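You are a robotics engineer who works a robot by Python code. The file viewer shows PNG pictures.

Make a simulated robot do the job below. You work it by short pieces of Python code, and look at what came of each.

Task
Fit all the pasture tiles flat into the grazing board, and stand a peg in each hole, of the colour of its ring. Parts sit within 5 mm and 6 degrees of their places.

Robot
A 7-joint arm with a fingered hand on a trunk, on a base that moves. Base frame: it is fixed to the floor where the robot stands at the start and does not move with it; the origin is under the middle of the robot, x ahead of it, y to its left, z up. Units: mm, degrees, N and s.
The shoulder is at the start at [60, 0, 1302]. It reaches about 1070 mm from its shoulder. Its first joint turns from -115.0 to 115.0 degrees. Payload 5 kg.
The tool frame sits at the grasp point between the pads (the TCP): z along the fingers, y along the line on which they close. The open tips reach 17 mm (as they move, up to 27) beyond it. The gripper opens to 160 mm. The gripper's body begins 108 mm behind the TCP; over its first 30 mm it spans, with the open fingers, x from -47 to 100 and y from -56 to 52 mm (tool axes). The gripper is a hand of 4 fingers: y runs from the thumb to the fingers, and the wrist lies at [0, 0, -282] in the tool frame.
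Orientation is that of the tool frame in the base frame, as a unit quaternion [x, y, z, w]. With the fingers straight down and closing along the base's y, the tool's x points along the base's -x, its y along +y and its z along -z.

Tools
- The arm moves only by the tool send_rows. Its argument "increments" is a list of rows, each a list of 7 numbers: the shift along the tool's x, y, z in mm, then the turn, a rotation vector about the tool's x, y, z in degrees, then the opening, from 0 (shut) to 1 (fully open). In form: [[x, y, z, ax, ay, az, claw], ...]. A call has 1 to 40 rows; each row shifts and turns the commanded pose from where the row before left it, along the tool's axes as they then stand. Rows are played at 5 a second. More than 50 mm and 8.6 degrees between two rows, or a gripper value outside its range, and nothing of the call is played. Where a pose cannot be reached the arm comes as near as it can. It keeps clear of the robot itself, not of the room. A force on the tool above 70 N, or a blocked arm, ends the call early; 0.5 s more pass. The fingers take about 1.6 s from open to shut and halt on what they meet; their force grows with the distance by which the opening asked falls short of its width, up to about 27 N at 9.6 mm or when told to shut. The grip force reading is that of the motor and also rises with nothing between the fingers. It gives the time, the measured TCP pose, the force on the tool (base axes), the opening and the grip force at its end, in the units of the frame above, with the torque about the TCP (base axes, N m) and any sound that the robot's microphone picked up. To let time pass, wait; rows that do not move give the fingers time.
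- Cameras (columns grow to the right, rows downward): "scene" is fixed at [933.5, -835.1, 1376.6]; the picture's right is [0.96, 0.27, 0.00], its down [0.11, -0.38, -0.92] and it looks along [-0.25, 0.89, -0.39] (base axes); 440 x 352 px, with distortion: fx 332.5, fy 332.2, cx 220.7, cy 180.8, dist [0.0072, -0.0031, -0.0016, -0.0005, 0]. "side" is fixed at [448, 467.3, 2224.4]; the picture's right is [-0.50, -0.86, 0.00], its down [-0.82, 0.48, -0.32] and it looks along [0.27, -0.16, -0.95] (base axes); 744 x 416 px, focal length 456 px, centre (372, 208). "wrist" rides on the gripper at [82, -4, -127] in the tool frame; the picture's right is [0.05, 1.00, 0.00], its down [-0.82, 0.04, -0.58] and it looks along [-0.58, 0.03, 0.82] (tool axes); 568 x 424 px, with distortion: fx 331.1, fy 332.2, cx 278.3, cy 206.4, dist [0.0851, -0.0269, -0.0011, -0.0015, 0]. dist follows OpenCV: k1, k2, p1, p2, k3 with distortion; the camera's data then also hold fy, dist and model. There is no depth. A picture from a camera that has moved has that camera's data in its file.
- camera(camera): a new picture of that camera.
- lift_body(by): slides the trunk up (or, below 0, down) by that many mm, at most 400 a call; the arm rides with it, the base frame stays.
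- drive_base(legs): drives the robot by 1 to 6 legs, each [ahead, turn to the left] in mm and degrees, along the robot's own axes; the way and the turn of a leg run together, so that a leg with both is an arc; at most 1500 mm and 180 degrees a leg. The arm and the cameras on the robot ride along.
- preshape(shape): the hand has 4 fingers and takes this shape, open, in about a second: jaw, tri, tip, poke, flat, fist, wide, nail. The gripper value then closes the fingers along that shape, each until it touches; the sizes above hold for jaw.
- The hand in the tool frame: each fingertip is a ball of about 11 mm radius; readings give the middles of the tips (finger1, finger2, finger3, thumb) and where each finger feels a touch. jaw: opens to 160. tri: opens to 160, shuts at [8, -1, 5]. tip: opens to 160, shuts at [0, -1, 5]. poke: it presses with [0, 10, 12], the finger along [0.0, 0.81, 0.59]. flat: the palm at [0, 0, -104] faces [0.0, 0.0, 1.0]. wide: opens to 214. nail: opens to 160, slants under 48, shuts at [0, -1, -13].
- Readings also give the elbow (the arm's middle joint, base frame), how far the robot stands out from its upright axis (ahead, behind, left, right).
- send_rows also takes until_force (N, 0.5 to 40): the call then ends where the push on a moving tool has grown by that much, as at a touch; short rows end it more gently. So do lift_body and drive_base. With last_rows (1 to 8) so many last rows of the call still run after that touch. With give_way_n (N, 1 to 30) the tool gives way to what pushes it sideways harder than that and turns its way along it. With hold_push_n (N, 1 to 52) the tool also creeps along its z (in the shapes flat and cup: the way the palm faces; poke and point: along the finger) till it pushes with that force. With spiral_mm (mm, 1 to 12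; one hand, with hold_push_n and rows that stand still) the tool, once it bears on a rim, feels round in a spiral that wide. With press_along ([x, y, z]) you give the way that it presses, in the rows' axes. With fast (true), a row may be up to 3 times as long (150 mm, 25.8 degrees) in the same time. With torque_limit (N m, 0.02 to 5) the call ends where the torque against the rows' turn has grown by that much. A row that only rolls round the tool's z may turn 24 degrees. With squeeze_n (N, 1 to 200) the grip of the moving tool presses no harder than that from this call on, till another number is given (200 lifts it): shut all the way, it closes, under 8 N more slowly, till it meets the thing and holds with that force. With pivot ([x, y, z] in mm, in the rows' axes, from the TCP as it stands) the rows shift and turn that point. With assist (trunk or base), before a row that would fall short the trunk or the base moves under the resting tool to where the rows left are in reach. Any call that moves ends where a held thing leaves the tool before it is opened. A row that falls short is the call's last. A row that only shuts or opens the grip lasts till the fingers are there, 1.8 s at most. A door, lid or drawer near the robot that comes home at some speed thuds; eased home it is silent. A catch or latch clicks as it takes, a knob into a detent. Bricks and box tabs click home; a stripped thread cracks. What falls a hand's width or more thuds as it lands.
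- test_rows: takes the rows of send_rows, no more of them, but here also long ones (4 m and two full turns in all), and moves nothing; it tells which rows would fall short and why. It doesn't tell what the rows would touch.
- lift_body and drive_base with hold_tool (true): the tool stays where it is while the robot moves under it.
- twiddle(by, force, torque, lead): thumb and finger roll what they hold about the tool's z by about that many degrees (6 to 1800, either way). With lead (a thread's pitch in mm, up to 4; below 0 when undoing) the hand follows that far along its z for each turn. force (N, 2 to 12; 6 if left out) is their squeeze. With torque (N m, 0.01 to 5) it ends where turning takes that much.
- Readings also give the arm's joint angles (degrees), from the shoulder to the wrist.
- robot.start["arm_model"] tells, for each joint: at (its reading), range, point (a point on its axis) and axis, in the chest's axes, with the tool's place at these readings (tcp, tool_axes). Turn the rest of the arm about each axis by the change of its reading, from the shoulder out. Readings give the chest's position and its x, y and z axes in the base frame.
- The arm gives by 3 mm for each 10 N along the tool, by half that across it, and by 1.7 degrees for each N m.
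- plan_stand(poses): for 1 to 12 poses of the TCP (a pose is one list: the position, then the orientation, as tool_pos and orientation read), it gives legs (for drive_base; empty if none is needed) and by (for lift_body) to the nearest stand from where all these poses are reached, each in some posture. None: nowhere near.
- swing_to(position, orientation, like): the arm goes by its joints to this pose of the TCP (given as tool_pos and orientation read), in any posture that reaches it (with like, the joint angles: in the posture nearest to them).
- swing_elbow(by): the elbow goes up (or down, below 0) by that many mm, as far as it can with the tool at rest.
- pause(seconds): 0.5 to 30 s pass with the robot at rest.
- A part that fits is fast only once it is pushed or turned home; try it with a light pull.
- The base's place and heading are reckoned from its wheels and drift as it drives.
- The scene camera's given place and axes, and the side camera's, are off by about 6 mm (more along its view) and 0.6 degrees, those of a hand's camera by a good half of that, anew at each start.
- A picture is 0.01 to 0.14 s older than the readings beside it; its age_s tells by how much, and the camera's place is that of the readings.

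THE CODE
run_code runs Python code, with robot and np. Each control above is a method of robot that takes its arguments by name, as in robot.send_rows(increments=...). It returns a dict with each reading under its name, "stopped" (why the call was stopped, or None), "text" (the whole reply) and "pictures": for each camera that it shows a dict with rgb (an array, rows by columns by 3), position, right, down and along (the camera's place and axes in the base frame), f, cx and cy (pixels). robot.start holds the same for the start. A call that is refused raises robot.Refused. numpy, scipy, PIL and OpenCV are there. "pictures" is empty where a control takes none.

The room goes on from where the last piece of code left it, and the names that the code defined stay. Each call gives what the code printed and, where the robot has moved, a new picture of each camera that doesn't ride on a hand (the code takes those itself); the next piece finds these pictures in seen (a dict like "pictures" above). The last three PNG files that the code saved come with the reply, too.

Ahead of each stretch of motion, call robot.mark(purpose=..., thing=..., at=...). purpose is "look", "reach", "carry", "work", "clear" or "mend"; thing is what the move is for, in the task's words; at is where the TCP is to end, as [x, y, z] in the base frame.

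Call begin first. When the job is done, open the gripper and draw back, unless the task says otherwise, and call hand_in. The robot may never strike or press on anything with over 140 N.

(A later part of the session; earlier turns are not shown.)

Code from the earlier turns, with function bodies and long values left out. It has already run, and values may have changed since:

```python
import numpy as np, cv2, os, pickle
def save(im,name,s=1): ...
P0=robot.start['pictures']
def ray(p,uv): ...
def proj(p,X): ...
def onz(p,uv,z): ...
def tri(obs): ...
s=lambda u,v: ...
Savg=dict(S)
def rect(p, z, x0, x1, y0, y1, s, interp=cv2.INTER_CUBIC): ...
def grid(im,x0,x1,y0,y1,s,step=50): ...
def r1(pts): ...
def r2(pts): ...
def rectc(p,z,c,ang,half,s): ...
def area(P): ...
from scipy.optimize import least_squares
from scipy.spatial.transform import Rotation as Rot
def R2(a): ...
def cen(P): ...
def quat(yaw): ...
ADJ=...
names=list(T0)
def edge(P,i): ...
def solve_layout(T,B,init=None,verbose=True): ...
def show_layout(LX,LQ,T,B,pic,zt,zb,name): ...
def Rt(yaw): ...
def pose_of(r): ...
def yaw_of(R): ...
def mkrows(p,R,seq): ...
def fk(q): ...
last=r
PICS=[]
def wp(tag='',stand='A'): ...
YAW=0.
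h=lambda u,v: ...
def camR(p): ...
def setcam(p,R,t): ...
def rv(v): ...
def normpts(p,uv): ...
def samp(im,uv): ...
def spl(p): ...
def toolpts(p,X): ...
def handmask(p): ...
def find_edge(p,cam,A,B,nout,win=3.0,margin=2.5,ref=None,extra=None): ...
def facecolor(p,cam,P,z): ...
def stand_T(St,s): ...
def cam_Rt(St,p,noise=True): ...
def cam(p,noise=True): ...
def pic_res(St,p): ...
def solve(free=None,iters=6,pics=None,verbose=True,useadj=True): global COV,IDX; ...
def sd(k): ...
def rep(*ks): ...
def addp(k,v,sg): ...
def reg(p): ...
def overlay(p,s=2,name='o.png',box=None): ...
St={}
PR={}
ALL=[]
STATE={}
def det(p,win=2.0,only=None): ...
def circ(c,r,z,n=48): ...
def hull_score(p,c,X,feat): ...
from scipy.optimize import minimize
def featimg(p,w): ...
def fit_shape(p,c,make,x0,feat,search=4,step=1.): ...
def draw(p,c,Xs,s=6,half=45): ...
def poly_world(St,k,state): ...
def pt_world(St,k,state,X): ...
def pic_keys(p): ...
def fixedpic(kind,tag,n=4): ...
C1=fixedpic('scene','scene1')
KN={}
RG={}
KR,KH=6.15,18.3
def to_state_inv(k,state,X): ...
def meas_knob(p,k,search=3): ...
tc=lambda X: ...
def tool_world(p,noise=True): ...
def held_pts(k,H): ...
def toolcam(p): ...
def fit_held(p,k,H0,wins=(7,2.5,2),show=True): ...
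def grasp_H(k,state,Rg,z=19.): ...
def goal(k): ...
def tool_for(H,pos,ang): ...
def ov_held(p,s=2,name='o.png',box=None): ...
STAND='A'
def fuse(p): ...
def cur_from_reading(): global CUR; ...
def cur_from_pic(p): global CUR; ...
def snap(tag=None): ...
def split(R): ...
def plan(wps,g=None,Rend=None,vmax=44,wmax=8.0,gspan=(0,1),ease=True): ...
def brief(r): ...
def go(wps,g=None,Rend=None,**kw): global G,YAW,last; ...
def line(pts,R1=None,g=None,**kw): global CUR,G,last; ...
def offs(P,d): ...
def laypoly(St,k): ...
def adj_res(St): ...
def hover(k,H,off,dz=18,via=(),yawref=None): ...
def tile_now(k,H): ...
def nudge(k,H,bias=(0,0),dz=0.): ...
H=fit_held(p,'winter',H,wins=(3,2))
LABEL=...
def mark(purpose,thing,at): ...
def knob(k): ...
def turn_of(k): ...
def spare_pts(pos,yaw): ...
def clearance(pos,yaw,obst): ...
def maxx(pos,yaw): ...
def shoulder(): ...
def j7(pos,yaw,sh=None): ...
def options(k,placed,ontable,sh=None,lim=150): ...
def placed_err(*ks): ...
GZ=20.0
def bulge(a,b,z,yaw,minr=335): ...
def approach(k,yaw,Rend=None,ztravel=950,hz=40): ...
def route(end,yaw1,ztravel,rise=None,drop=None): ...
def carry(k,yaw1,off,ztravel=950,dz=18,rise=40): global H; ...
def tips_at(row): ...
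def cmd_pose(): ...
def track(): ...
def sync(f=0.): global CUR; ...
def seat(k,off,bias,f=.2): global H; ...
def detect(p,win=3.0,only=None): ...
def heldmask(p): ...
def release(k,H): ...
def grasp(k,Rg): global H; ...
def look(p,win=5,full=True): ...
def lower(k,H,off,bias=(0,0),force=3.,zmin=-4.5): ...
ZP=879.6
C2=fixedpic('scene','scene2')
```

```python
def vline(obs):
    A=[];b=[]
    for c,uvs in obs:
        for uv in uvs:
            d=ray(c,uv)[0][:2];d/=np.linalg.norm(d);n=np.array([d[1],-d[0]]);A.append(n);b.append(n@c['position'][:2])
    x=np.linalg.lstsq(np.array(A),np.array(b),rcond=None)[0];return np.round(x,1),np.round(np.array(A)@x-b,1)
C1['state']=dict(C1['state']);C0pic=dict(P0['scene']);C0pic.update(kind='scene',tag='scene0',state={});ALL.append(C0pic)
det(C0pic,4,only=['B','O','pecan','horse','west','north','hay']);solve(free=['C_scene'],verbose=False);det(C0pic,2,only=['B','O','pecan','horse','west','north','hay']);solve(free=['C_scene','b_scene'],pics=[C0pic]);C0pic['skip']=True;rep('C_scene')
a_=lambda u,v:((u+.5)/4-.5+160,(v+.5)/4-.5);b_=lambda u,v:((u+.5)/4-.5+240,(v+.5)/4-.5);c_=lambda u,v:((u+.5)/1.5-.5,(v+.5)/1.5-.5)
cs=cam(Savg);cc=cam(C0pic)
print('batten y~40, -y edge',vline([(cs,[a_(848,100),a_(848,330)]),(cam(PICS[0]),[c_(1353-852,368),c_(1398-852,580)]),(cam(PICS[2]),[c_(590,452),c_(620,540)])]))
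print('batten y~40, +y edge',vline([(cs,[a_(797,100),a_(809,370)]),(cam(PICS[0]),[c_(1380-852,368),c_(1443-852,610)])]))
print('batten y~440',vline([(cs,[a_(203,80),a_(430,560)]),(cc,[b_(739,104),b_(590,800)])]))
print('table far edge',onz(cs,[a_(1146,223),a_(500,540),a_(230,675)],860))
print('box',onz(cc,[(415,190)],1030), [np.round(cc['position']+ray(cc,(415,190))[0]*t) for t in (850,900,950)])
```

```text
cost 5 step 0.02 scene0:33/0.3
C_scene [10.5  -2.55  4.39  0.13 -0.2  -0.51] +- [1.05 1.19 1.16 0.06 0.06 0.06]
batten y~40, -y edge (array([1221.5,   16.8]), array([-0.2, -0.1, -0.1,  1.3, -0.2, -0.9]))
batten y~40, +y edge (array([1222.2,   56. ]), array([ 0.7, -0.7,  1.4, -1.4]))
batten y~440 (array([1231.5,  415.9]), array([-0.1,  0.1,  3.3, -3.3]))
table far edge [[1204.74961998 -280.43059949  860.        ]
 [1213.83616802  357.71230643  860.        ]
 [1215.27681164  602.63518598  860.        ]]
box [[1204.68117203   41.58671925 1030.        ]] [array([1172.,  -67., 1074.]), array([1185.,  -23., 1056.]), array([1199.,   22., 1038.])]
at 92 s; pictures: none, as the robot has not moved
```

```python
src17=r'''
def grasp(k,Rg,gz=None):
    global H
    gz=GZ if gz is None else gz
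    sync(.3)
    K=knob(k);Kp=K+[0,0,gz-5];tg=Kp-Rg.apply([0,-.6,5]);t,R=CUR
    line([t+(tg+[0,0,12]-t)*f for f in(.3,.7,1)]+[tg+[0,0,z] for z in(6,2,0)],Rg,g=[.3,.26,.22,.18,.16,.16])
    if abs(last['ft_force'][2])>3: raise RuntimeError('touch')
    p=wp('chk',STAND);PICS.pop();fuse(p);p['kind']='wrist';p['state']=dict(STATE)
    c=cam(p);x,v=fit_shape(p,c,lambda x:np.vstack([circ(x,KR,K[2]),circ(x,KR,K[2]+KH-1)]),K[:2],featimg(p,[.2,.7,.1]),search=4)
    Rw,tw=tool_world(p);e=Rw.T@(np.r_[x,Kp[2]]-tw);print('knob in tool',np.round(e,1),'score %.1f'%v)
    if v<1.2 or np.hypot(*e[:2])>4.5: save(p['rgb'],'chk.png',2);raise RuntimeError('knob not between the tips')
    if np.hypot(e[0],e[1]+.6)>1.8:
        q=CUR[0]+Rg.apply([e[0],e[1]+.6,0])*.8;line([q,q],Rg,g=[.16,0.],squeeze_n=12)
    else: line([CUR[0]],Rg,g=0.,squeeze_n=12)
    if not 6<last['gripper_width']<11.5 or last['grip_force']<9: raise RuntimeError('no knob')
    H=grasp_H(k,STATE.get(k,'init'),Rg,gz);H=(rv([2.,0,0])@H[0],Rg.inv().apply(K-tg)-[0,0,.7]);STATE[k]='held'
def lean(yaw,deg,toward=0):
    """fingers swung by deg toward the world heading"""
    a=np.radians(toward);return Rot.from_rotvec(np.radians(deg)*np.array([np.sin(a),-np.cos(a),0]))*Rt(yaw)
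'''
exec(src17)
Rg=lean(0,8);print(Rg.apply([0,0,1]))
p=approach('hay',0,Rend=Rg,ztravel=960)
```

```text
[ 0.1391731   0.         -0.99026807]
t 94.8 [1155.8  261.4  931.1] yaw 0.1 [-0.3 -7.9] F [1.3, -0.2, 0.1] w 47.8 gf 0.1 q [6, 67, 27, 68, -50, 53, -76] spare [125.1, -14.7] [125.0, -14.7]
A29 rms 0.1 N [ 0.   0.3  0.   0.  -0.  -0. ] {'hay': [0, 1, 2, 3, 4]}
hay knob [1156.13  262.08] moved [-0.12  1.38] score 5.2
   ring [1156.15  229.74] moved [-1.45  0.61] score 8.0
at 95 s; pictures: scene, side, o.png
```

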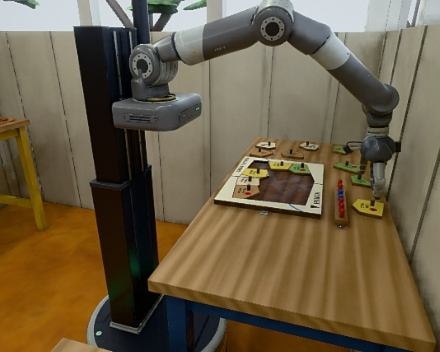

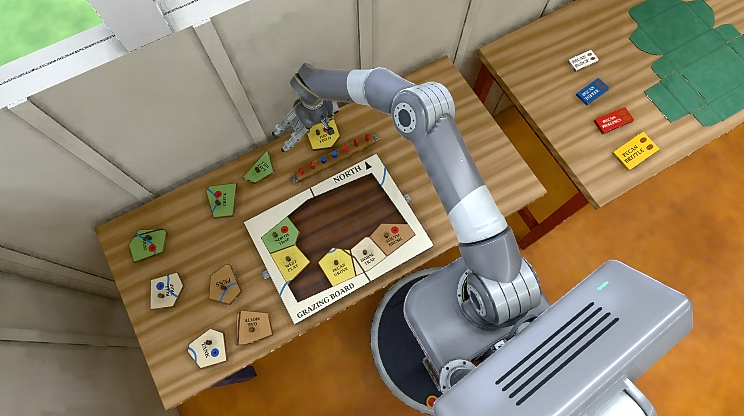

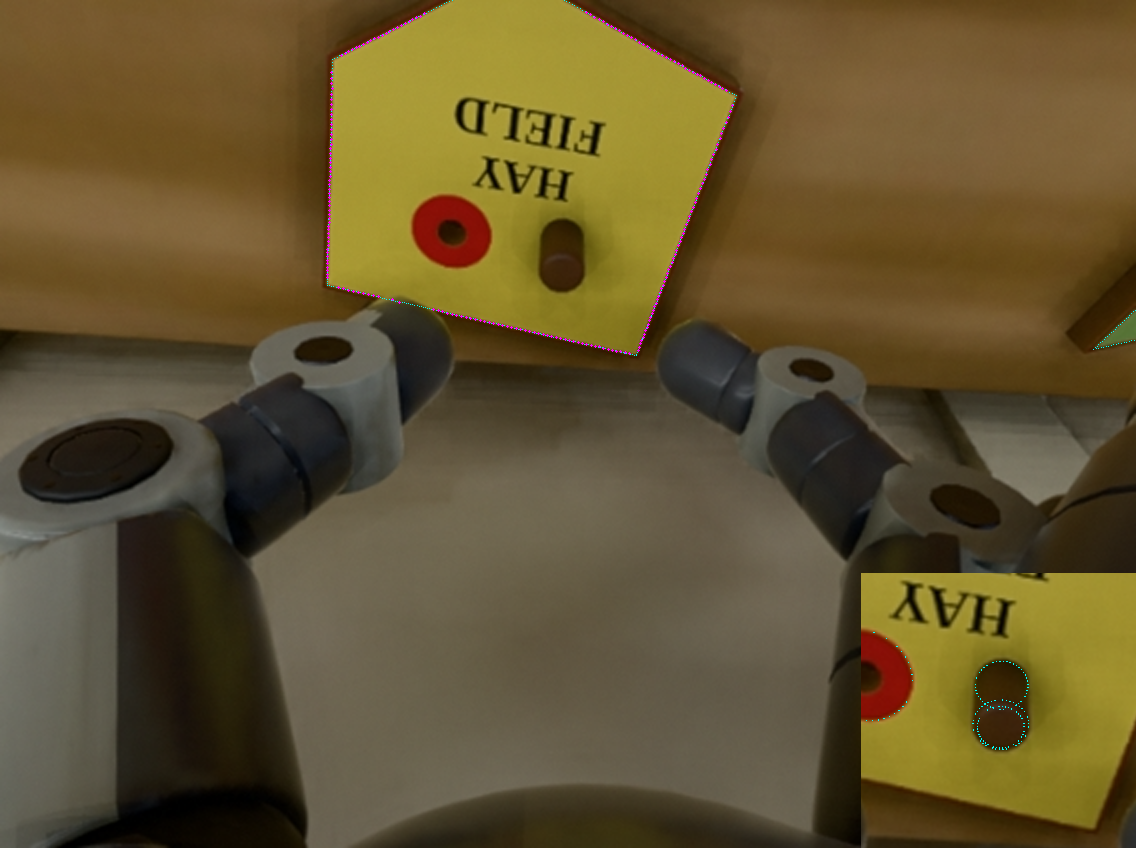

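```python
grasp('hay',Rg,20.4)
p=carry('hay',6,(-2.5,0),ztravel=965,rise=56);rep('L_hay','gap')
```

```text
cmd [1157.6  260.4  931.8] actual-cmd [-1.09  0.71 -0.5 ] [-0.07 -0.1  -0.13]
t 96.4 [1155.9  263.9  892.9] yaw 0.1 [ 0.1 -7.8] F [-0.3, -0.3, 0.2] w 27.6 gf 4.9 q [6, 71, 26, 66, -50, 50, -75] spare [122.7, -13.0] [123.8, -14.1]
knob in tool [ 0.1 -0.2  5.4] score 3.5
t 98.1 [1155.9  263.9  892.7] yaw 0.1 [ 0.1 -7.8] F [0.0, -0.8, -0.4] w 9.2 gf 12.0 q [6, 71, 26, 66, -50, 50, -75] spare [109.8, -3.4] [107.8, -1.8] mean force: [-0.07, -0.25, 0.18] touch: [-, [1.4, 5.3, 6.3], -, [0.5, -7.5, 4.0]]
t 100.4 [920.  338.8 917.2] yaw 5.7 [ 3.  -7.8] F [0.2, -0.1, -0.7] w 8.7 gf 11.6 q [-4, 46, 18, 116, -52, 19, -40] spare [96.0, 4.5] [94.6, 4.7] touch: [-, [-0.6, 6.7, 5.6], -, [-0.5, -7.1, 3.5]]
held hay edges [0, 1, 2, 3, 4] rms 0.1 t [ 1.67 -1.   20.14] chg [-0.47 -0.4   0.59 -0.81 -1.26  0.84] sd [0.06 0.06 0.15 0.23 0.17 0.12] normal tilt [-6.75  1.07]
A30 rms 0.6 N [ 0.3 -0.3 -0.2  0.  -0.  -0.1] {'B': [0, 1], 'O': [0], 'north': [2, 3, 4], 'east': [0, 1, 2]}
tile err [-1.65 -1.23 17.73] ang -0.93 tilt [-1.23 -1.29]
L_hay [917.17 326.06   5.76] +- [0.45 0.67 0.26]
gap [3.99 1.82] +- [0.28 0.33]
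at 100 s; pictures: scene, side, o.png
```

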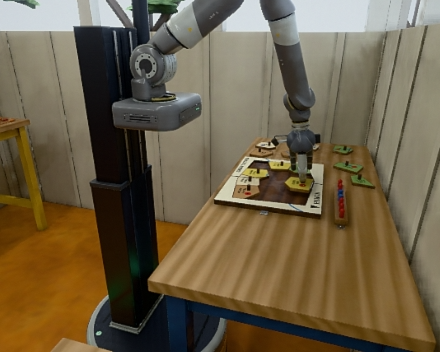

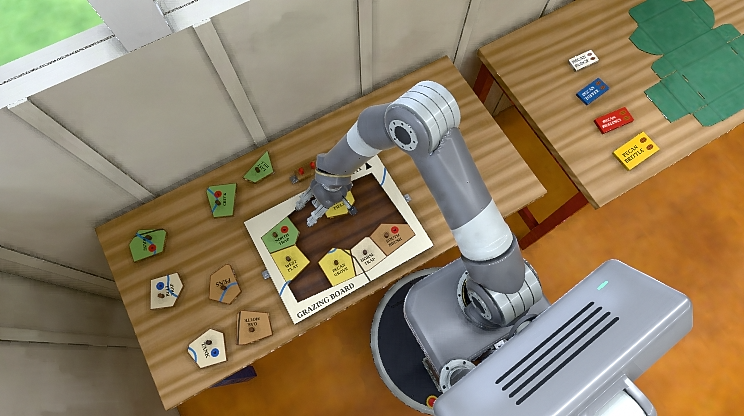

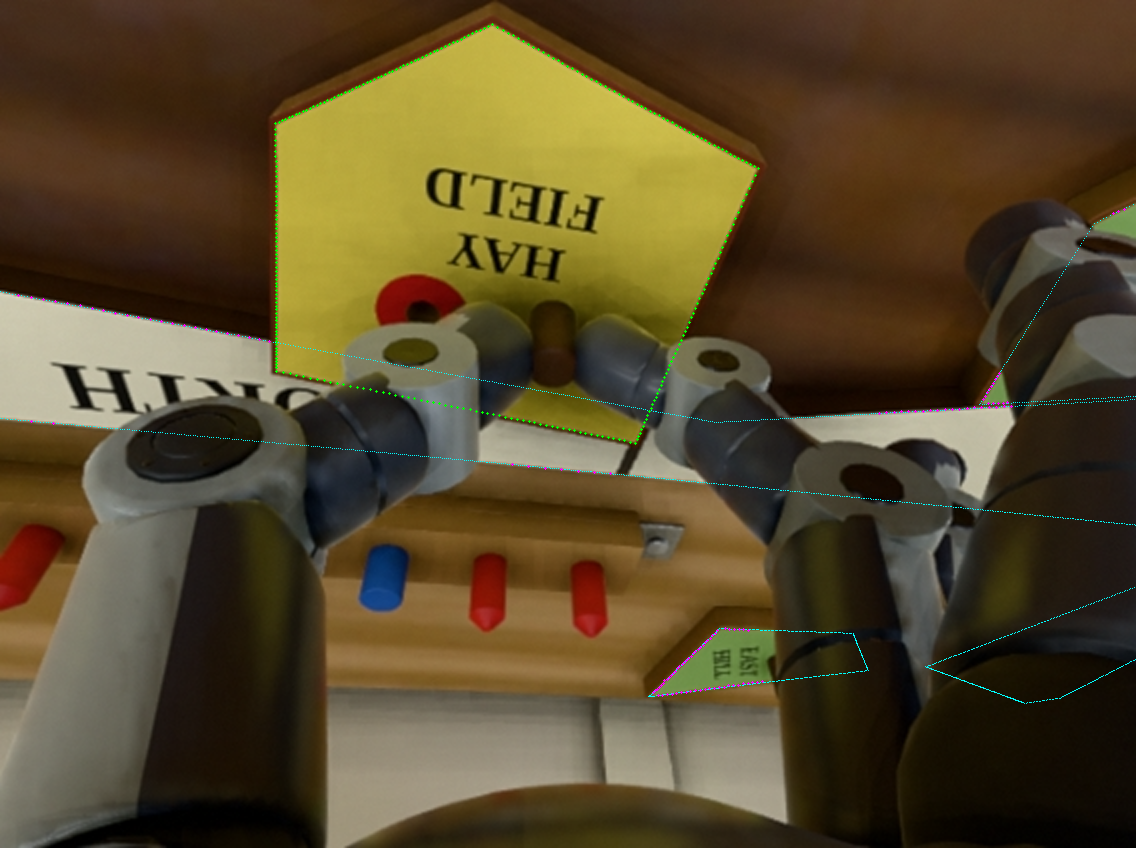

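```python
e=seat('hay',(-2.2,0),(.1,0.),f=.4)
```

```text
cmd [920.4 339.4 917.4] actual-cmd [-0.01 -0.67  0.12] [ 0.22 -0.11 -0.2 ]
t 102.9 [923.1 341.6 899.7] yaw 6.8 [ 1.8 -6.6] F [-0.3, 0.5, 1.4] w 8.7 gf 11.5 q [-5, 49, 18, 113, -55, 21, -40] spare [96.0, 4.5] [94.6, 4.7] touch: [-, [0.3, 5.9, 6.5], -, [0.5, -7.6, 3.7]] stopped in row 10: the force on the tool changed by as much as was asked; the commanded pose now lies on the row's line, as far along as the tool got
held hay edges [0, 1, 2, 3, 4] rms 0.1 t [ 1.67 -0.97 20.  ] chg [-0.    0.03 -0.14 -0.07  0.02  0.06] sd [0.06 0.06 0.15 0.23 0.17 0.12] normal tilt [-6.77  0.99]
A31 rms 0.3 N [-0.2  0.1 -0.1  0.1 -0.1  0. ] {'B': [1], 'O': [0], 'east': [0, 1, 2]}
tile err [ 0.05  1.3  -0.09] ang 0.00 tilt [-0. -0.]
cmd [922.6 340.5 899.7] actual-cmd [-0.06  1.13 -0.14] [ 0.03 -0.07 -0.02]
at 103 s; pictures: scene, side, o.png
```

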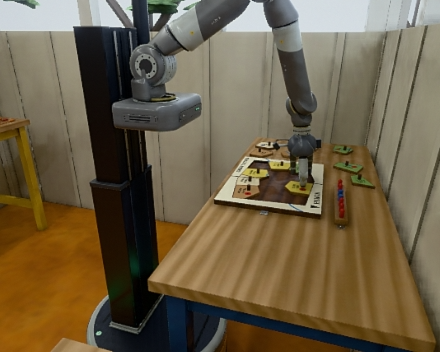

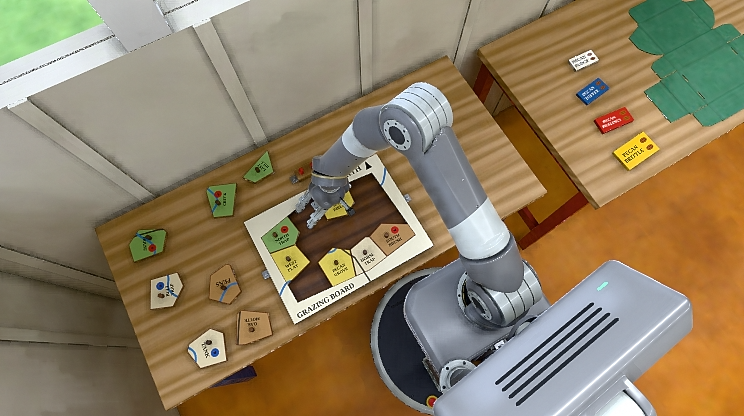

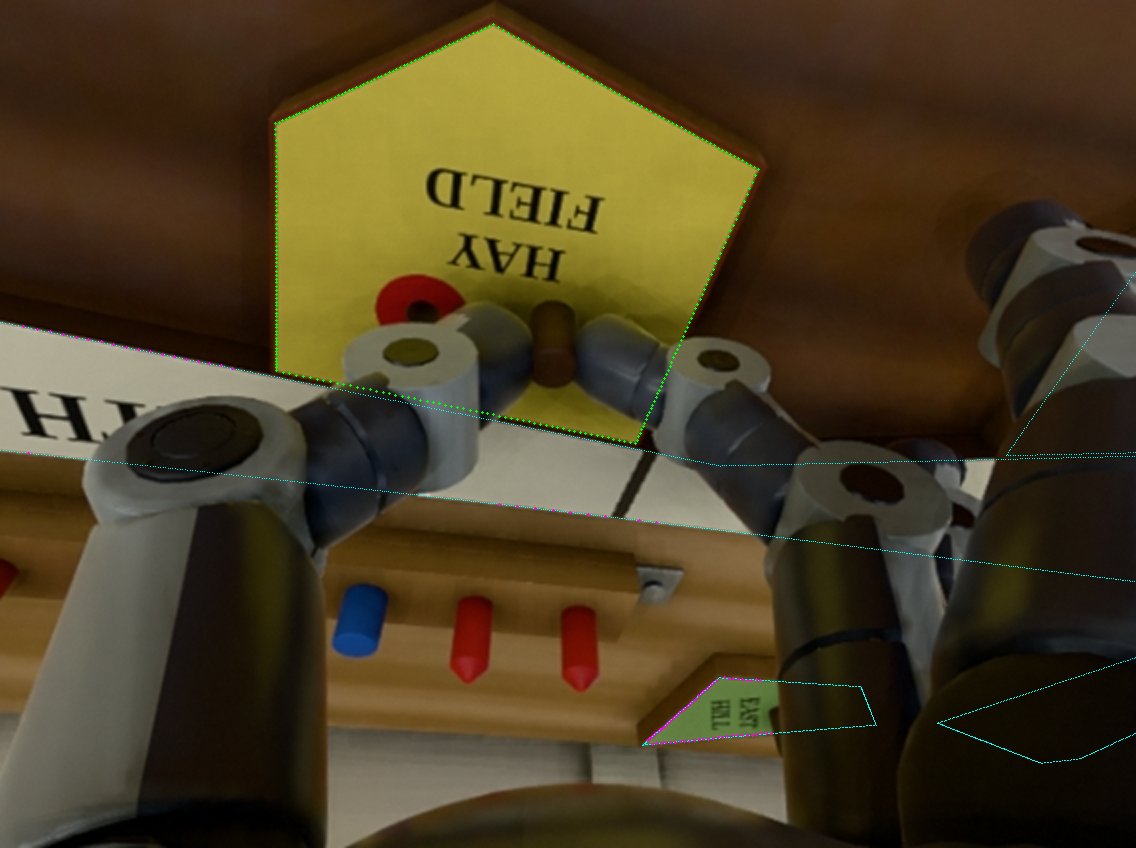

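```python
nudge('hay',H,(.3,0.),0.)
p=snap();H=fit_held(p,'hay',H,wins=(3,2));look(p,3);tile_now('hay',H)
p=release('hay',H);placed_err('winter','horse','pecan','west','north');overlay(p,2,'o.png')
pickle.dump((St,PR,KN,RG,STATE),open('state.pk','wb'))
```

```text
t 103.3 [922.4 340.3 898.5] yaw 6.8 [ 1.8 -6.6] F [0.1, 0.6, 0.8] w 8.7 gf 11.7 q [-5, 49, 18, 113, -55, 21, -40] spare [96.0, 4.5] [94.6, 4.7] touch: [-, [0.2, 6.0, 5.8], -, [0.2, -7.0, 4.3]]
held hay edges [0, 1, 2, 3, 4] rms 0.1 t [ 1.68 -0.92 20.02] chg [ 0.01  0.05  0.02 -0.01  0.01  0.07] sd [0.06 0.06 0.15 0.23 0.17 0.12] normal tilt [-6.79  0.97]
A32 rms 0.3 N [ 0.2  0.3  0.5  0.1 -0.1  0. ] {'B': [1], 'O': [0], 'east': [0, 1, 2]}
tile err [-0.33 -0.02 -0.45] ang 0.04 tilt [-0.02 -0.11]
t 105.0 [921.9 339.4 905.3] yaw 6.8 [ 1.8 -6.6] F [-0.4, -0.2, 0.4] w 29.3 gf 0.0 q [-4, 48, 19, 114, -54, 22, -41] spare [123.8, -13.3] [125.7, -14.6]
A33 rms 0.2 N [-0.1 -0.2 -0.1 -0.  -0.1  0. ] {'B': [0, 1], 'O': [0], 'hay': [0, 1, 2, 3, 4], 'north': [2, 3], 'east': [0, 1, 2]}
hay off its place [-0.94  0.06 -0.05] sd [0.29 0.38 0.18]
winter off its place [ 0.88 -0.29 -0.09] sd [0.26 0.27 0.15]
horse off its place [ 0.25 -0.77  0.04] sd [0.25 0.28 0.1 ]
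pecan off its place [-0.27 -0.16 -0.07] sd [0.24 0.24 0.14]
west off its place [ 0.21  0.51 -0.04] sd [0.32 0.3  0.16]
north off its place [ 0.2   0.48 -0.18] sd [0.27 0.29 0.15]
at 105 s; pictures: scene, side, o.png
```

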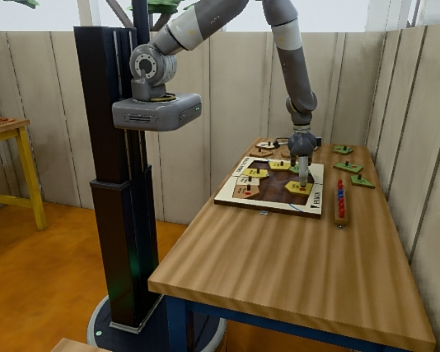

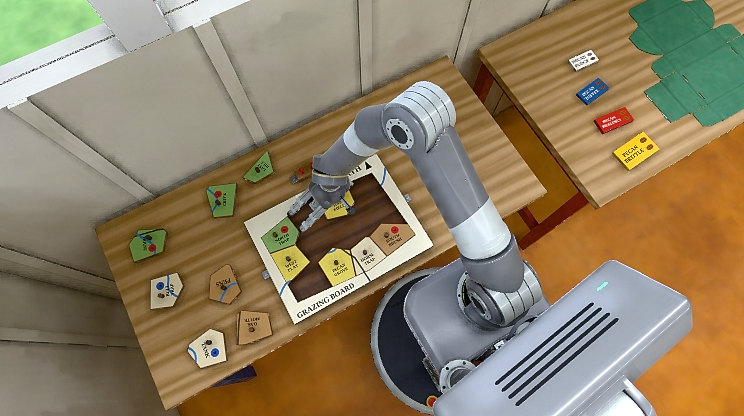

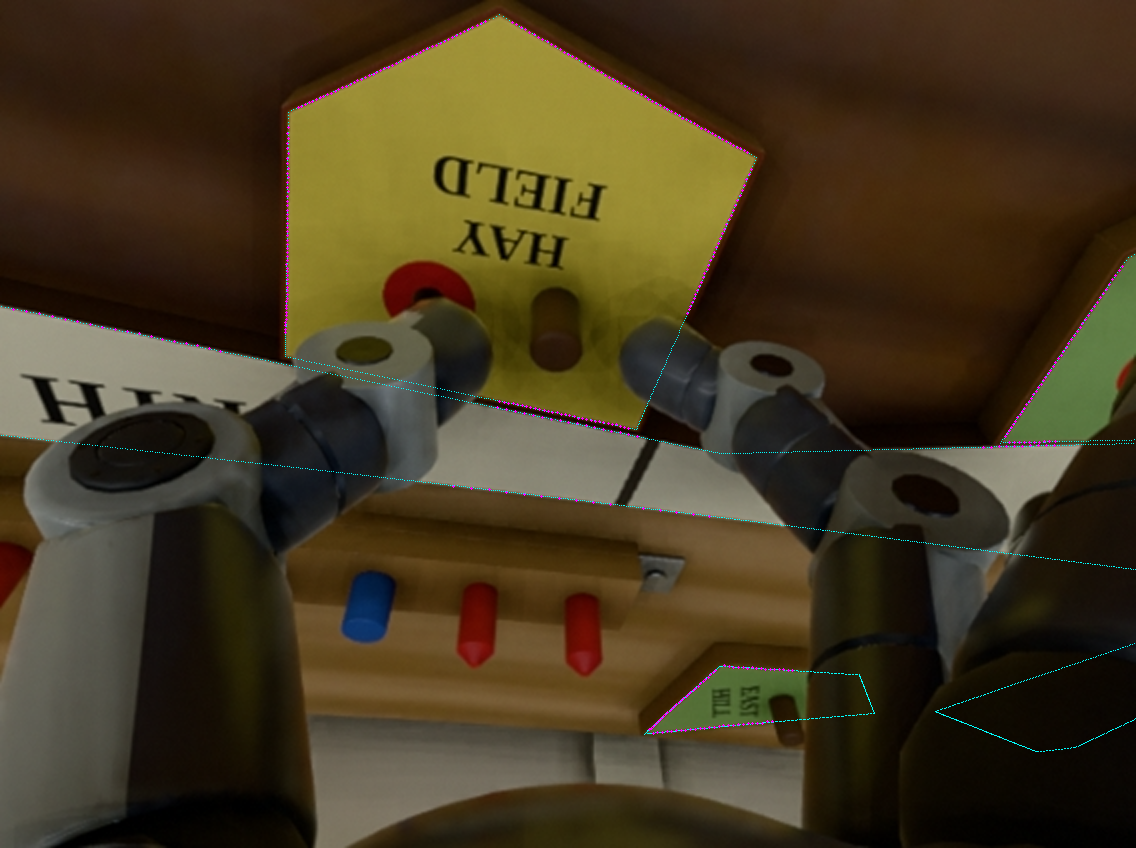

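```python
cc=cam(C0pic);cs=cam(Savg)
print('left wall foot',onz(cc,[(60,205),(130,214),(185,222)],8))
print('table near edge',onz(cs,[s(1431,487),s(288,1140)],860))
pl=['winter','horse','pecan','west','north','hay'];tb=[k for k in names if k not in pl]
def runs(o):
    out=[];prev=None
    for x in sorted(o,key=lambda x:(round((x[1]-x[0])/50),x[0])):
        if prev is not None and x[0]-prev[0]==5 and abs(x[1]-prev[1]-5)<3: out[-1][1]=x[0]
        else: out.append([x[0],x[0],x[1]-x[0]])
        prev=x
    return out
for k in ['east','plum','creek','oak','pens','spring','tank']:
    o=options(k,pl,tb,sh=np.array([437,530]));print(k,runs([x for x in o if min(x[2:4])>=10 and not x[4]]),'| >=4:',runs([x for x in o if min(x[2:4])>=4]));pl.append(k);tb.remove(k)
Rg=lean(0,7,25);K=knob('east')
rows,_=plan(route(K+[0,0,60],0,955,rise=24)+[(*(K+[0,0,20]),0)],0.3,Rg);print(robot.test_rows(increments=rows)['text'][:300])
```

```text
left wall foot [[-1157.89719125  1324.26741725     8.        ]
 [ -474.28165373  1344.80076846     8.        ]
 [   22.64816556  1345.34701251     8.        ]]
table near edge [[ 608.243886   -272.90976185  860.        ]
 [ 625.14172011 1021.68092374  860.        ]]
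east [[-10, 30, -110]] | >=4: [[-10, 30, -110]]
plum [[-140, -65, -74], [30, 35, -74]] | >=4: [[-180, -175, -74], [-145, -50, -74], [15, 35, -74], [65, 70, -74]]
creek [[-175, -150, -65], [-20, -20, -65], [15, 65, -65]] | >=4: [[-175, -150, -65], [-25, -15, -65], [10, 65, -65]]
oak [[-90, -75, -158], [-60, -60, -158], [75, 95, -158]] | >=4: [[-90, -55, -158], [15, 20, -158], [45, 50, -158], [70, 95, -158], [-195, -195, 202], [-165, -155, 202]]
pens [[-85, -85, -169], [-30, -20, -169], [5, 15, -169], [-210, -210, 191]] | >=4: [[-90, -85, -169], [-50, -50, -169], [-35, -15, -169], [0, 20, -169], [50, 55, -169], [85, 85, -169], [-210, -165, 191]]
spring [[-170, -170, 107]] | >=4: [[-170, -170, 107]]
tank [[-175, -170, 94], [-135, -135, 94], [-85, -75, 94]] | >=4: [[-175, -170, 94], [-140, -135, 94], [-105, -65, 94]]
every row is in reach
fingertips at the last pose, as now bent (base frame): [[1106.0, 613.0, 908.0], [1138.0, 516.0, 885.0], [1165.0, 614.0, 915.0], [1138.0, 463.0, 885.0]]
at 105 s; pictures: scene, side
```

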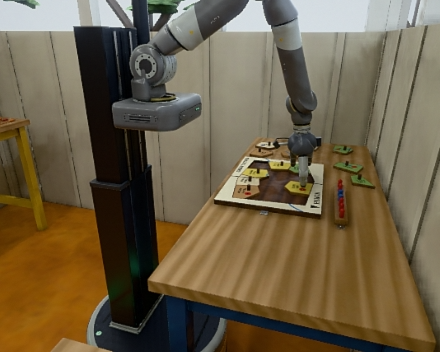

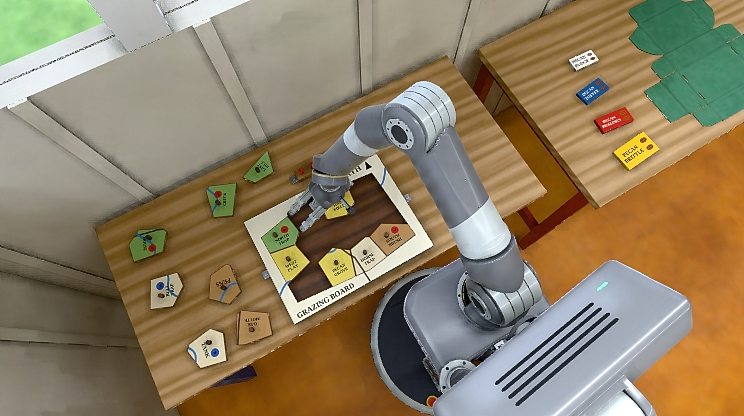

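```python
mark('reach','pasture tile CREEK',knob('creek')+[0,0,20])
t,R=CUR
go([(t[0],t[1],t[2]+28,YAW),(930,325,1000,12)],g=0.45,gspan=(.3,1))
hd=last['robot x, y, heading'];print(hd)
r=robot.drive_base(legs=[[0,90-hd[2]],[530-hd[1],0],[0,-90]]);last=r;print(r['text'])
STAND='B';addp('S_B',np.zeros(6),[15,15,2,1,.1,.1])
cur_from_reading();p=snap();overlay(p,2,'o.png')
```

```text
t 106.3 [930.1 325.4 999. ] yaw 11.9 [-0.2  0.1] F [0.3, 0.6, -0.8] w 69.8 gf 0.1 q [8, 42, 33, 109, -47, 46, -68] spare [124.9, -14.8] [125.7, -14.6]
[377.1, 169.0, -0.8]
time: 116.2
tool_pos: [919.6, 686.5, 1000.0]
orientation: [-0.099, 0.995, 0.0, -0.001]
ft_force: [-0.6, 0.7, -0.6]
ft_torque: [0.04, -0.01, 0.03]
gripper_width: 70.7
grip_force: 0.1
shape: tip
fingertips: [[29.9, 124.9, -14.8], [0.5, 45.3, 6.5], [-29.9, 125.7, -14.6], [-0.1, -47.6, 3.5]]
joint angles: [8.0, 42.2, 32.9, 109.0, -47.1, 45.7, -68.2]
elbow: [708.1, 510.3, 1563.5]
trunk travel left (down, up): [-911.0, 79.0]
robot x, y, heading: [364.1, 537.1, -1.2]
stands out: [615.0, 302.0, 345.0, 345.0]
chest position: [366.9, 535.0, 1300.9]
chest axes: [[0.9998, -0.0209, -0.0001], [0.0209, 0.9998, 0.0001], [0.0001, -0.0001, 1.0]]
at 116 s; pictures: scene, side, o.png
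```

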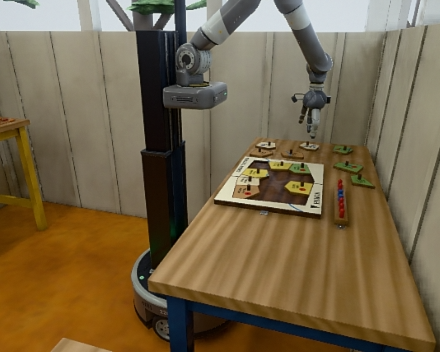

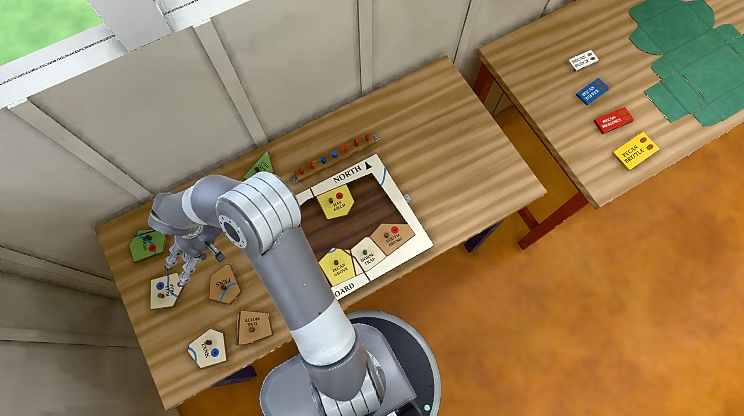

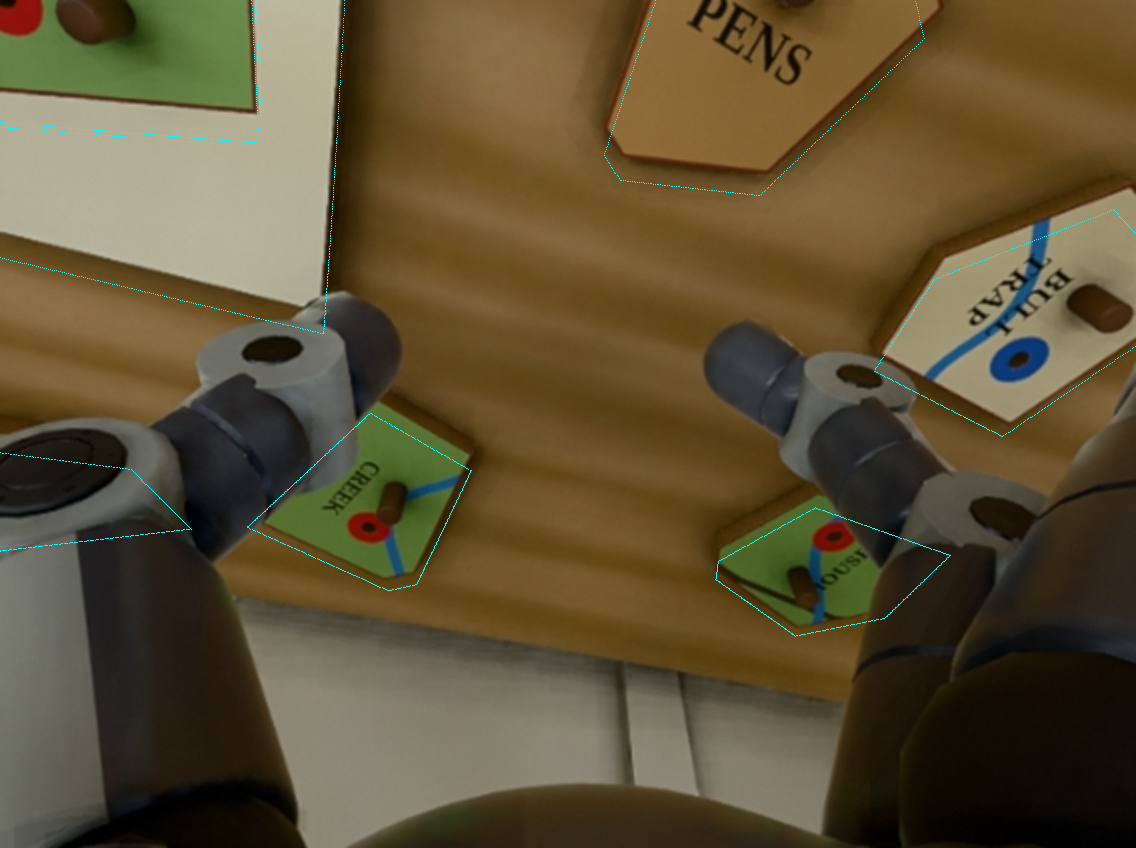

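```python
LABEL['plum']='BULL TRAP';LABEL['spring']='HOUSE'
c=cam(p);src_=np.vstack([onz(c,[h(254,110)],880),onz(c,[h(768,170),h(1012,420)],872)])[:,:2]
dst=np.vstack([onz(c,[h(257,142)],880),onz(c,[h(760,195),h(1002,436)],872)])[:,:2]
f=lambda x:((src_-[820,370])@R2(x[2]).T+[820,370]+x[:2]-dst).ravel()
r_=least_squares(f,[0,0,0]);print(r_.x,r_.fun);St['S_B'][:3]=r_.x
det(p,4);solve(free=['S_B'],pics=[p],useadj=False);look(p,3);rep('S_B','gap');overlay(p,2,'o.png');print(shoulder())
```

```text
[10.87984994  0.73338172  0.19418554] [-0.17843117  0.29483571  0.42907381 -0.10265263 -0.25064264 -0.19218308]
cost 28 step 0.02 B34:22/1.1
B34 rms 0.4 N [ 0.   0.  -0.   0.  -0.1  0. ] {'B': [0, 5], 'O': [0, 3], 'north': [1, 2], 'spring': [0, 1, 2, 5], 'creek': [0, 1, 3, 4], 'plum': [0, 1, 2, 4], 'pens': [0, 1, 2, 5]}
S_B [ 1.2e+01  7.3e-01  4.2e-01 -1.1e-01  1.0e-02 -4.0e-02] +- [0.89 0.64 0.13 0.63 0.08 0.08]
gap [4.   1.72] +- [0.24 0.28]
(array([434.58553677, 533.58484991]), -1.2)
at 116 s; pictures: o.png
```

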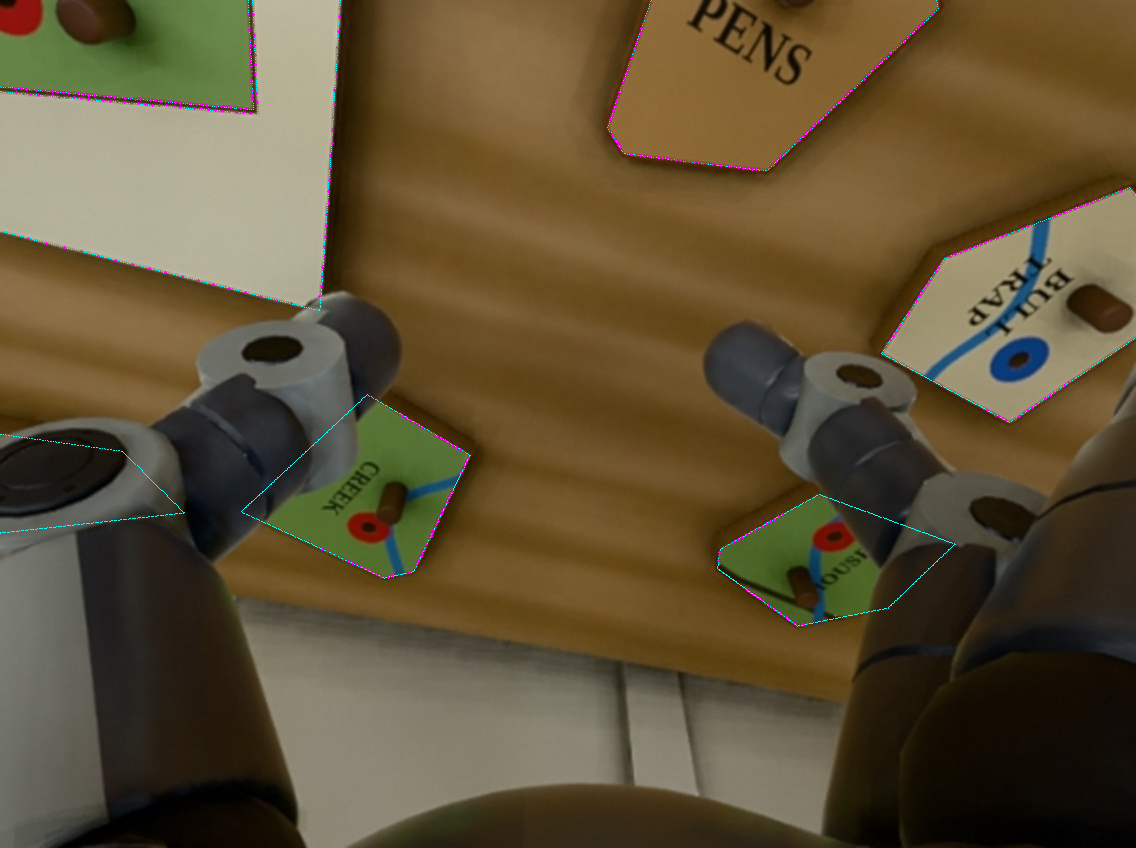

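```python
np.set_printoptions(suppress=True)
src18=r'''
def approach(k,yaw,Rend=None,ztravel=950,hz=40,wps=None):
    K=knob(k);Rg=Rt(yaw) if Rend is None else Rend
    mark('reach','pasture tile '+LABEL[k],K+[0,0,GZ])
    w=route(K+[0,0,GZ+hz],yaw,ztravel,rise=24) if wps is None else list(wps)+[(*(K+[0,0,GZ+hz]),yaw)]
    go(w,g=0.3,Rend=Rg,gspan=(.25,.9))
    p=snap();look(p,6);o,im=meas_knob(p,k)
    KN[k]=o[0]
    if k in RG: RG[k]=o[1]
    ov=overlay(p,2,None);ov[-275:,-275:]=im[::2,::2];save(ov,'o.png');return p
'''
exec(src18)
p=approach('creek',20,wps=[(1060,655,960,18)])
```

```text
t 117.9 [1098.1  646.6  930.8] yaw 20.2 [-0.1  0.3] F [0.0, -0.3, -0.4] w 47.6 gf 0.0 q [6, 66, 30, 72, -51, 61, -97] spare [124.3, -14.4] [125.0, -14.0]
B35 rms 0.3 N [ 0.4 -0.6  0.1  0.   0.  -0. ] {'spring': [1, 2], 'creek': [0, 1, 2, 3, 4], 'east': [0, 2, 3]}
creek knob [1097.5   646.63] moved [-1.39  0.9 ] score 3.8
   ring [1127.77  635.99] moved [-1.92  1.55] score 6.2
at 118 s; pictures: scene, side, o.png
```

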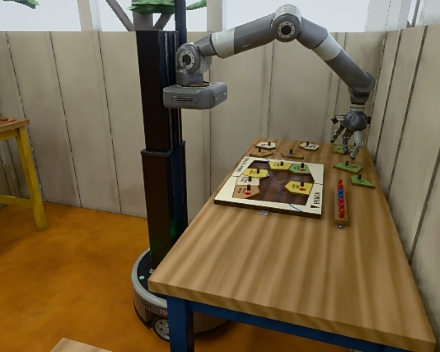

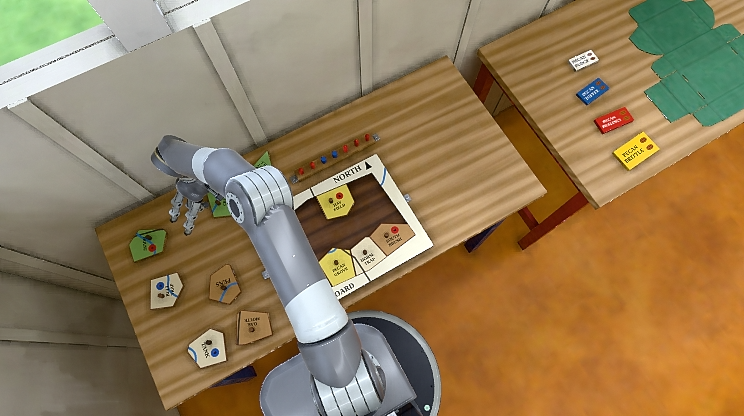

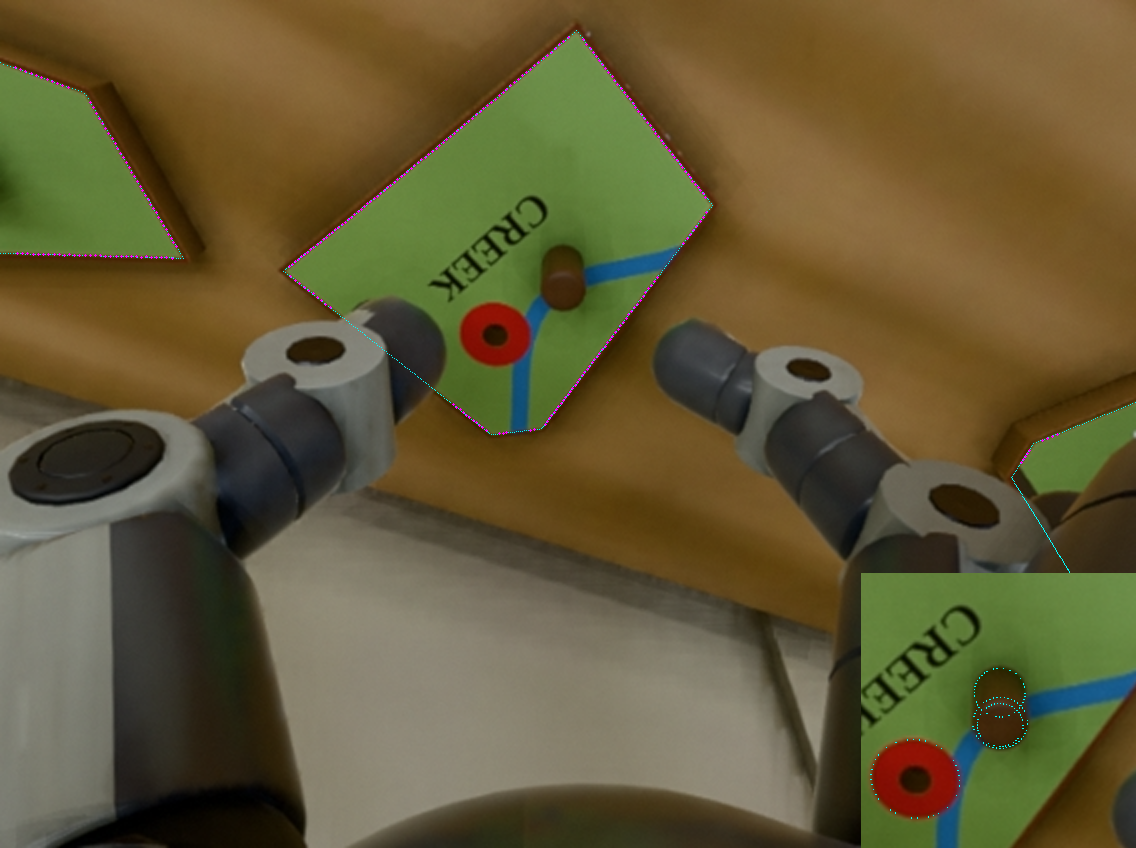

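```python
src19=r'''
RIM=1.25
def clear_list(k,pos,ang,free=False):
    P=(St['T_'+k].reshape(-1,2)-KN[k])@R2(ang).T+pos[:2];out=[]
    for a,i,b,j in ADJ:
        if b==k: a,i,b,j=b,j,a,i
        if a!=k: continue
        placed=b=='B' or STATE.get(b,'init')[0]=='p'
        if not placed and not free: continue
        Q=St['B'].reshape(-1,2) if b=='B' else poly_world(St,b,STATE[b])[0] if placed else laypoly(St,b)
        p0,p1,d,n,L=edge(P,i);q0,q1,e,m,M=edge(Q,j)
        g=np.array([(q0-p0)@m,(q0-p1)@m])-RIM if b=='B' else np.array([(p0-q0)@m,(p1-q0)@m])-2*RIM
        out.append((b,g,placed))
    return out
def best_pose(k):
    gp,ga=goal(k)
    def f(x):
        c=np.concatenate([g+(0 if pl else .8) for b,g,pl in clear_list(k,gp[:2]+x[:2],ga+x[2],True)])
        return np.log(np.sum(np.exp(-c/.25)))*.25
    x=minimize(f,[0,0,0.],method='Nelder-Mead',options=dict(initial_simplex=np.vstack([np.zeros(3),.5*np.eye(3)]),xatol=.01,fatol=1e-4)).x
    print('best',k,np.round(x,2),{b+str(n):np.round(g,1).tolist() for n,(b,g,pl) in enumerate(clear_list(k,gp[:2]+x[:2],ga+x[2]))});return x
def tile_now(k,H):
    t,R=CUR;M=R.as_matrix()@H[0];pos=R.apply(H[1])+t;gp,ga=goal(k)
    a=np.degrees(np.arctan2(M[1,0]-M[0,1],M[0,0]+M[1,1]))
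    print('tile err',np.round(pos-gp,2),'ang %.2f'%((a-ga+180)%360-180),'tilt',np.round(np.degrees(M[:2,2]),2),'clear',[(b,np.round(g,1).tolist()) for b,g,pl in clear_list(k,pos,a)]);return pos,a
def align(k,x,dz=14.5,f=.5):
    global H
    sync(f);gp,ga=goal(k);tp_,R_=tool_for(H,gp+[x[0],x[1],dz],ga+x[2]);t=CUR[0]
    line([np.r_[tp_[:2],(t[2]+tp_[2])/2],tp_],R_)
    p=snap();H=fit_held(p,k,H,wins=(3,2));look(p,3);tile_now(k,H);ov_held(p,2,'o.png');return track()
def sink(k,d=(0,0),force=3.):
    global H
    t,R=CUR;dz=(R.apply(H[1])+t)[2]-ZP
    zs=[z for z in (13,11.5,10,8,5.5,3.2) if z<dz-.8]+list(np.arange(1.6,-4.5,-1.2))
    line([t+[d[0],d[1],z-dz] for z in zs],R,until_force=force)
    p=snap();H=fit_held(p,k,H,wins=(4,2));look(p,3);pos,a=tile_now(k,H);track();ov_held(p,2,'o.png');return pos-goal(k)[0]
'''
exec(src19)
xb=best_pose('creek')
grasp('creek',Rt(20))
p=carry('creek',-45,xb[:2],ztravel=948,dz=19);xb=best_pose('creek');track()
```

```text
best creek [ 0.62 -0.47 -0.02] {'pecan0': [0.9, 0.9], 'west1': [1.1, 1.1], 'B2': [1.0, 1.1], 'B3': [0.9, 0.9]}
cmd [1098.9  645.   931.3] actual-cmd [ 0.04 -0.01 -0.  ] [0.02 0.29 0.13]
t 119.6 [1098.3  646.7  892.7] yaw 20.0 [-0.   0.2] F [-0.6, 0.2, -0.1] w 27.6 gf 5.4 q [6, 69, 29, 70, -51, 58, -96] spare [121.1, -11.2] [121.8, -11.8]
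knob in tool [-0.3  1.   6.1] score 2.3
t 121.1 [1096.8  647.   892.7] yaw 20.0 [-0.   0.2] F [1.4, -0.3, -0.4] w 10.3 gf 11.6 q [6, 69, 29, 70, -51, 58, -96] spare [107.8, -0.5] [111.2, -3.1] mean force: [0.04, 0.06, 0.13] touch: [-, [-0.4, 4.4, 6.8], -, [0.7, -6.9, 4.0]]
t 124.0 [742.4 529.5 916.9] yaw -44.6 [ 1.5 -1.2] F [0.7, 0.5, 0.2] w 10.3 gf 12.0 q [3, 36, 2, 144, -33, -1, -14] spare [95.6, 3.8] [96.5, 4.0] touch: [-, [0.1, 4.4, 5.7], -, [0.1, -7.7, 3.9]]
held creek edges [0, 1, 2, 3, 4] rms 0.1 t [ 0.07 -1.32 19.88] chg [ 0.07 -0.72  0.58 -0.98  0.38 -0.58] sd [0.09 0.06 0.27 0.19 0.24 0.1 ] normal tilt [-0.37  1.02]
B36 rms 0.6 N [ 0.6 -0.2  0.1 -0.   0.1 -0. ] {'B': [0, 4, 5], 'O': [2, 3], 'hay': [3, 4], 'pecan': [0], 'north': [3, 4], 'west': [1, 3]}
tile err [ 0.92 -2.69 17.96] ang 0.59 tilt [-0.15 -1.  ] clear [('pecan', [-1.1, -2.0]), ('west', [1.9, 0.8]), ('B', [2.4, 1.3]), ('B', [3.6, 3.1])]
best creek [ 0.57 -0.41 -0.01] {'pecan0': [0.9, 0.9], 'west1': [1.2, 1.1], 'B2': [1.1, 1.1], 'B3': [0.9, 0.9]}
cmd [743.5 529.5 917.6] actual-cmd [ 0.25 -1.21 -0.11] [ 0.06  0.36 -0.06]
at 124 s; pictures: scene, side, o.png
```

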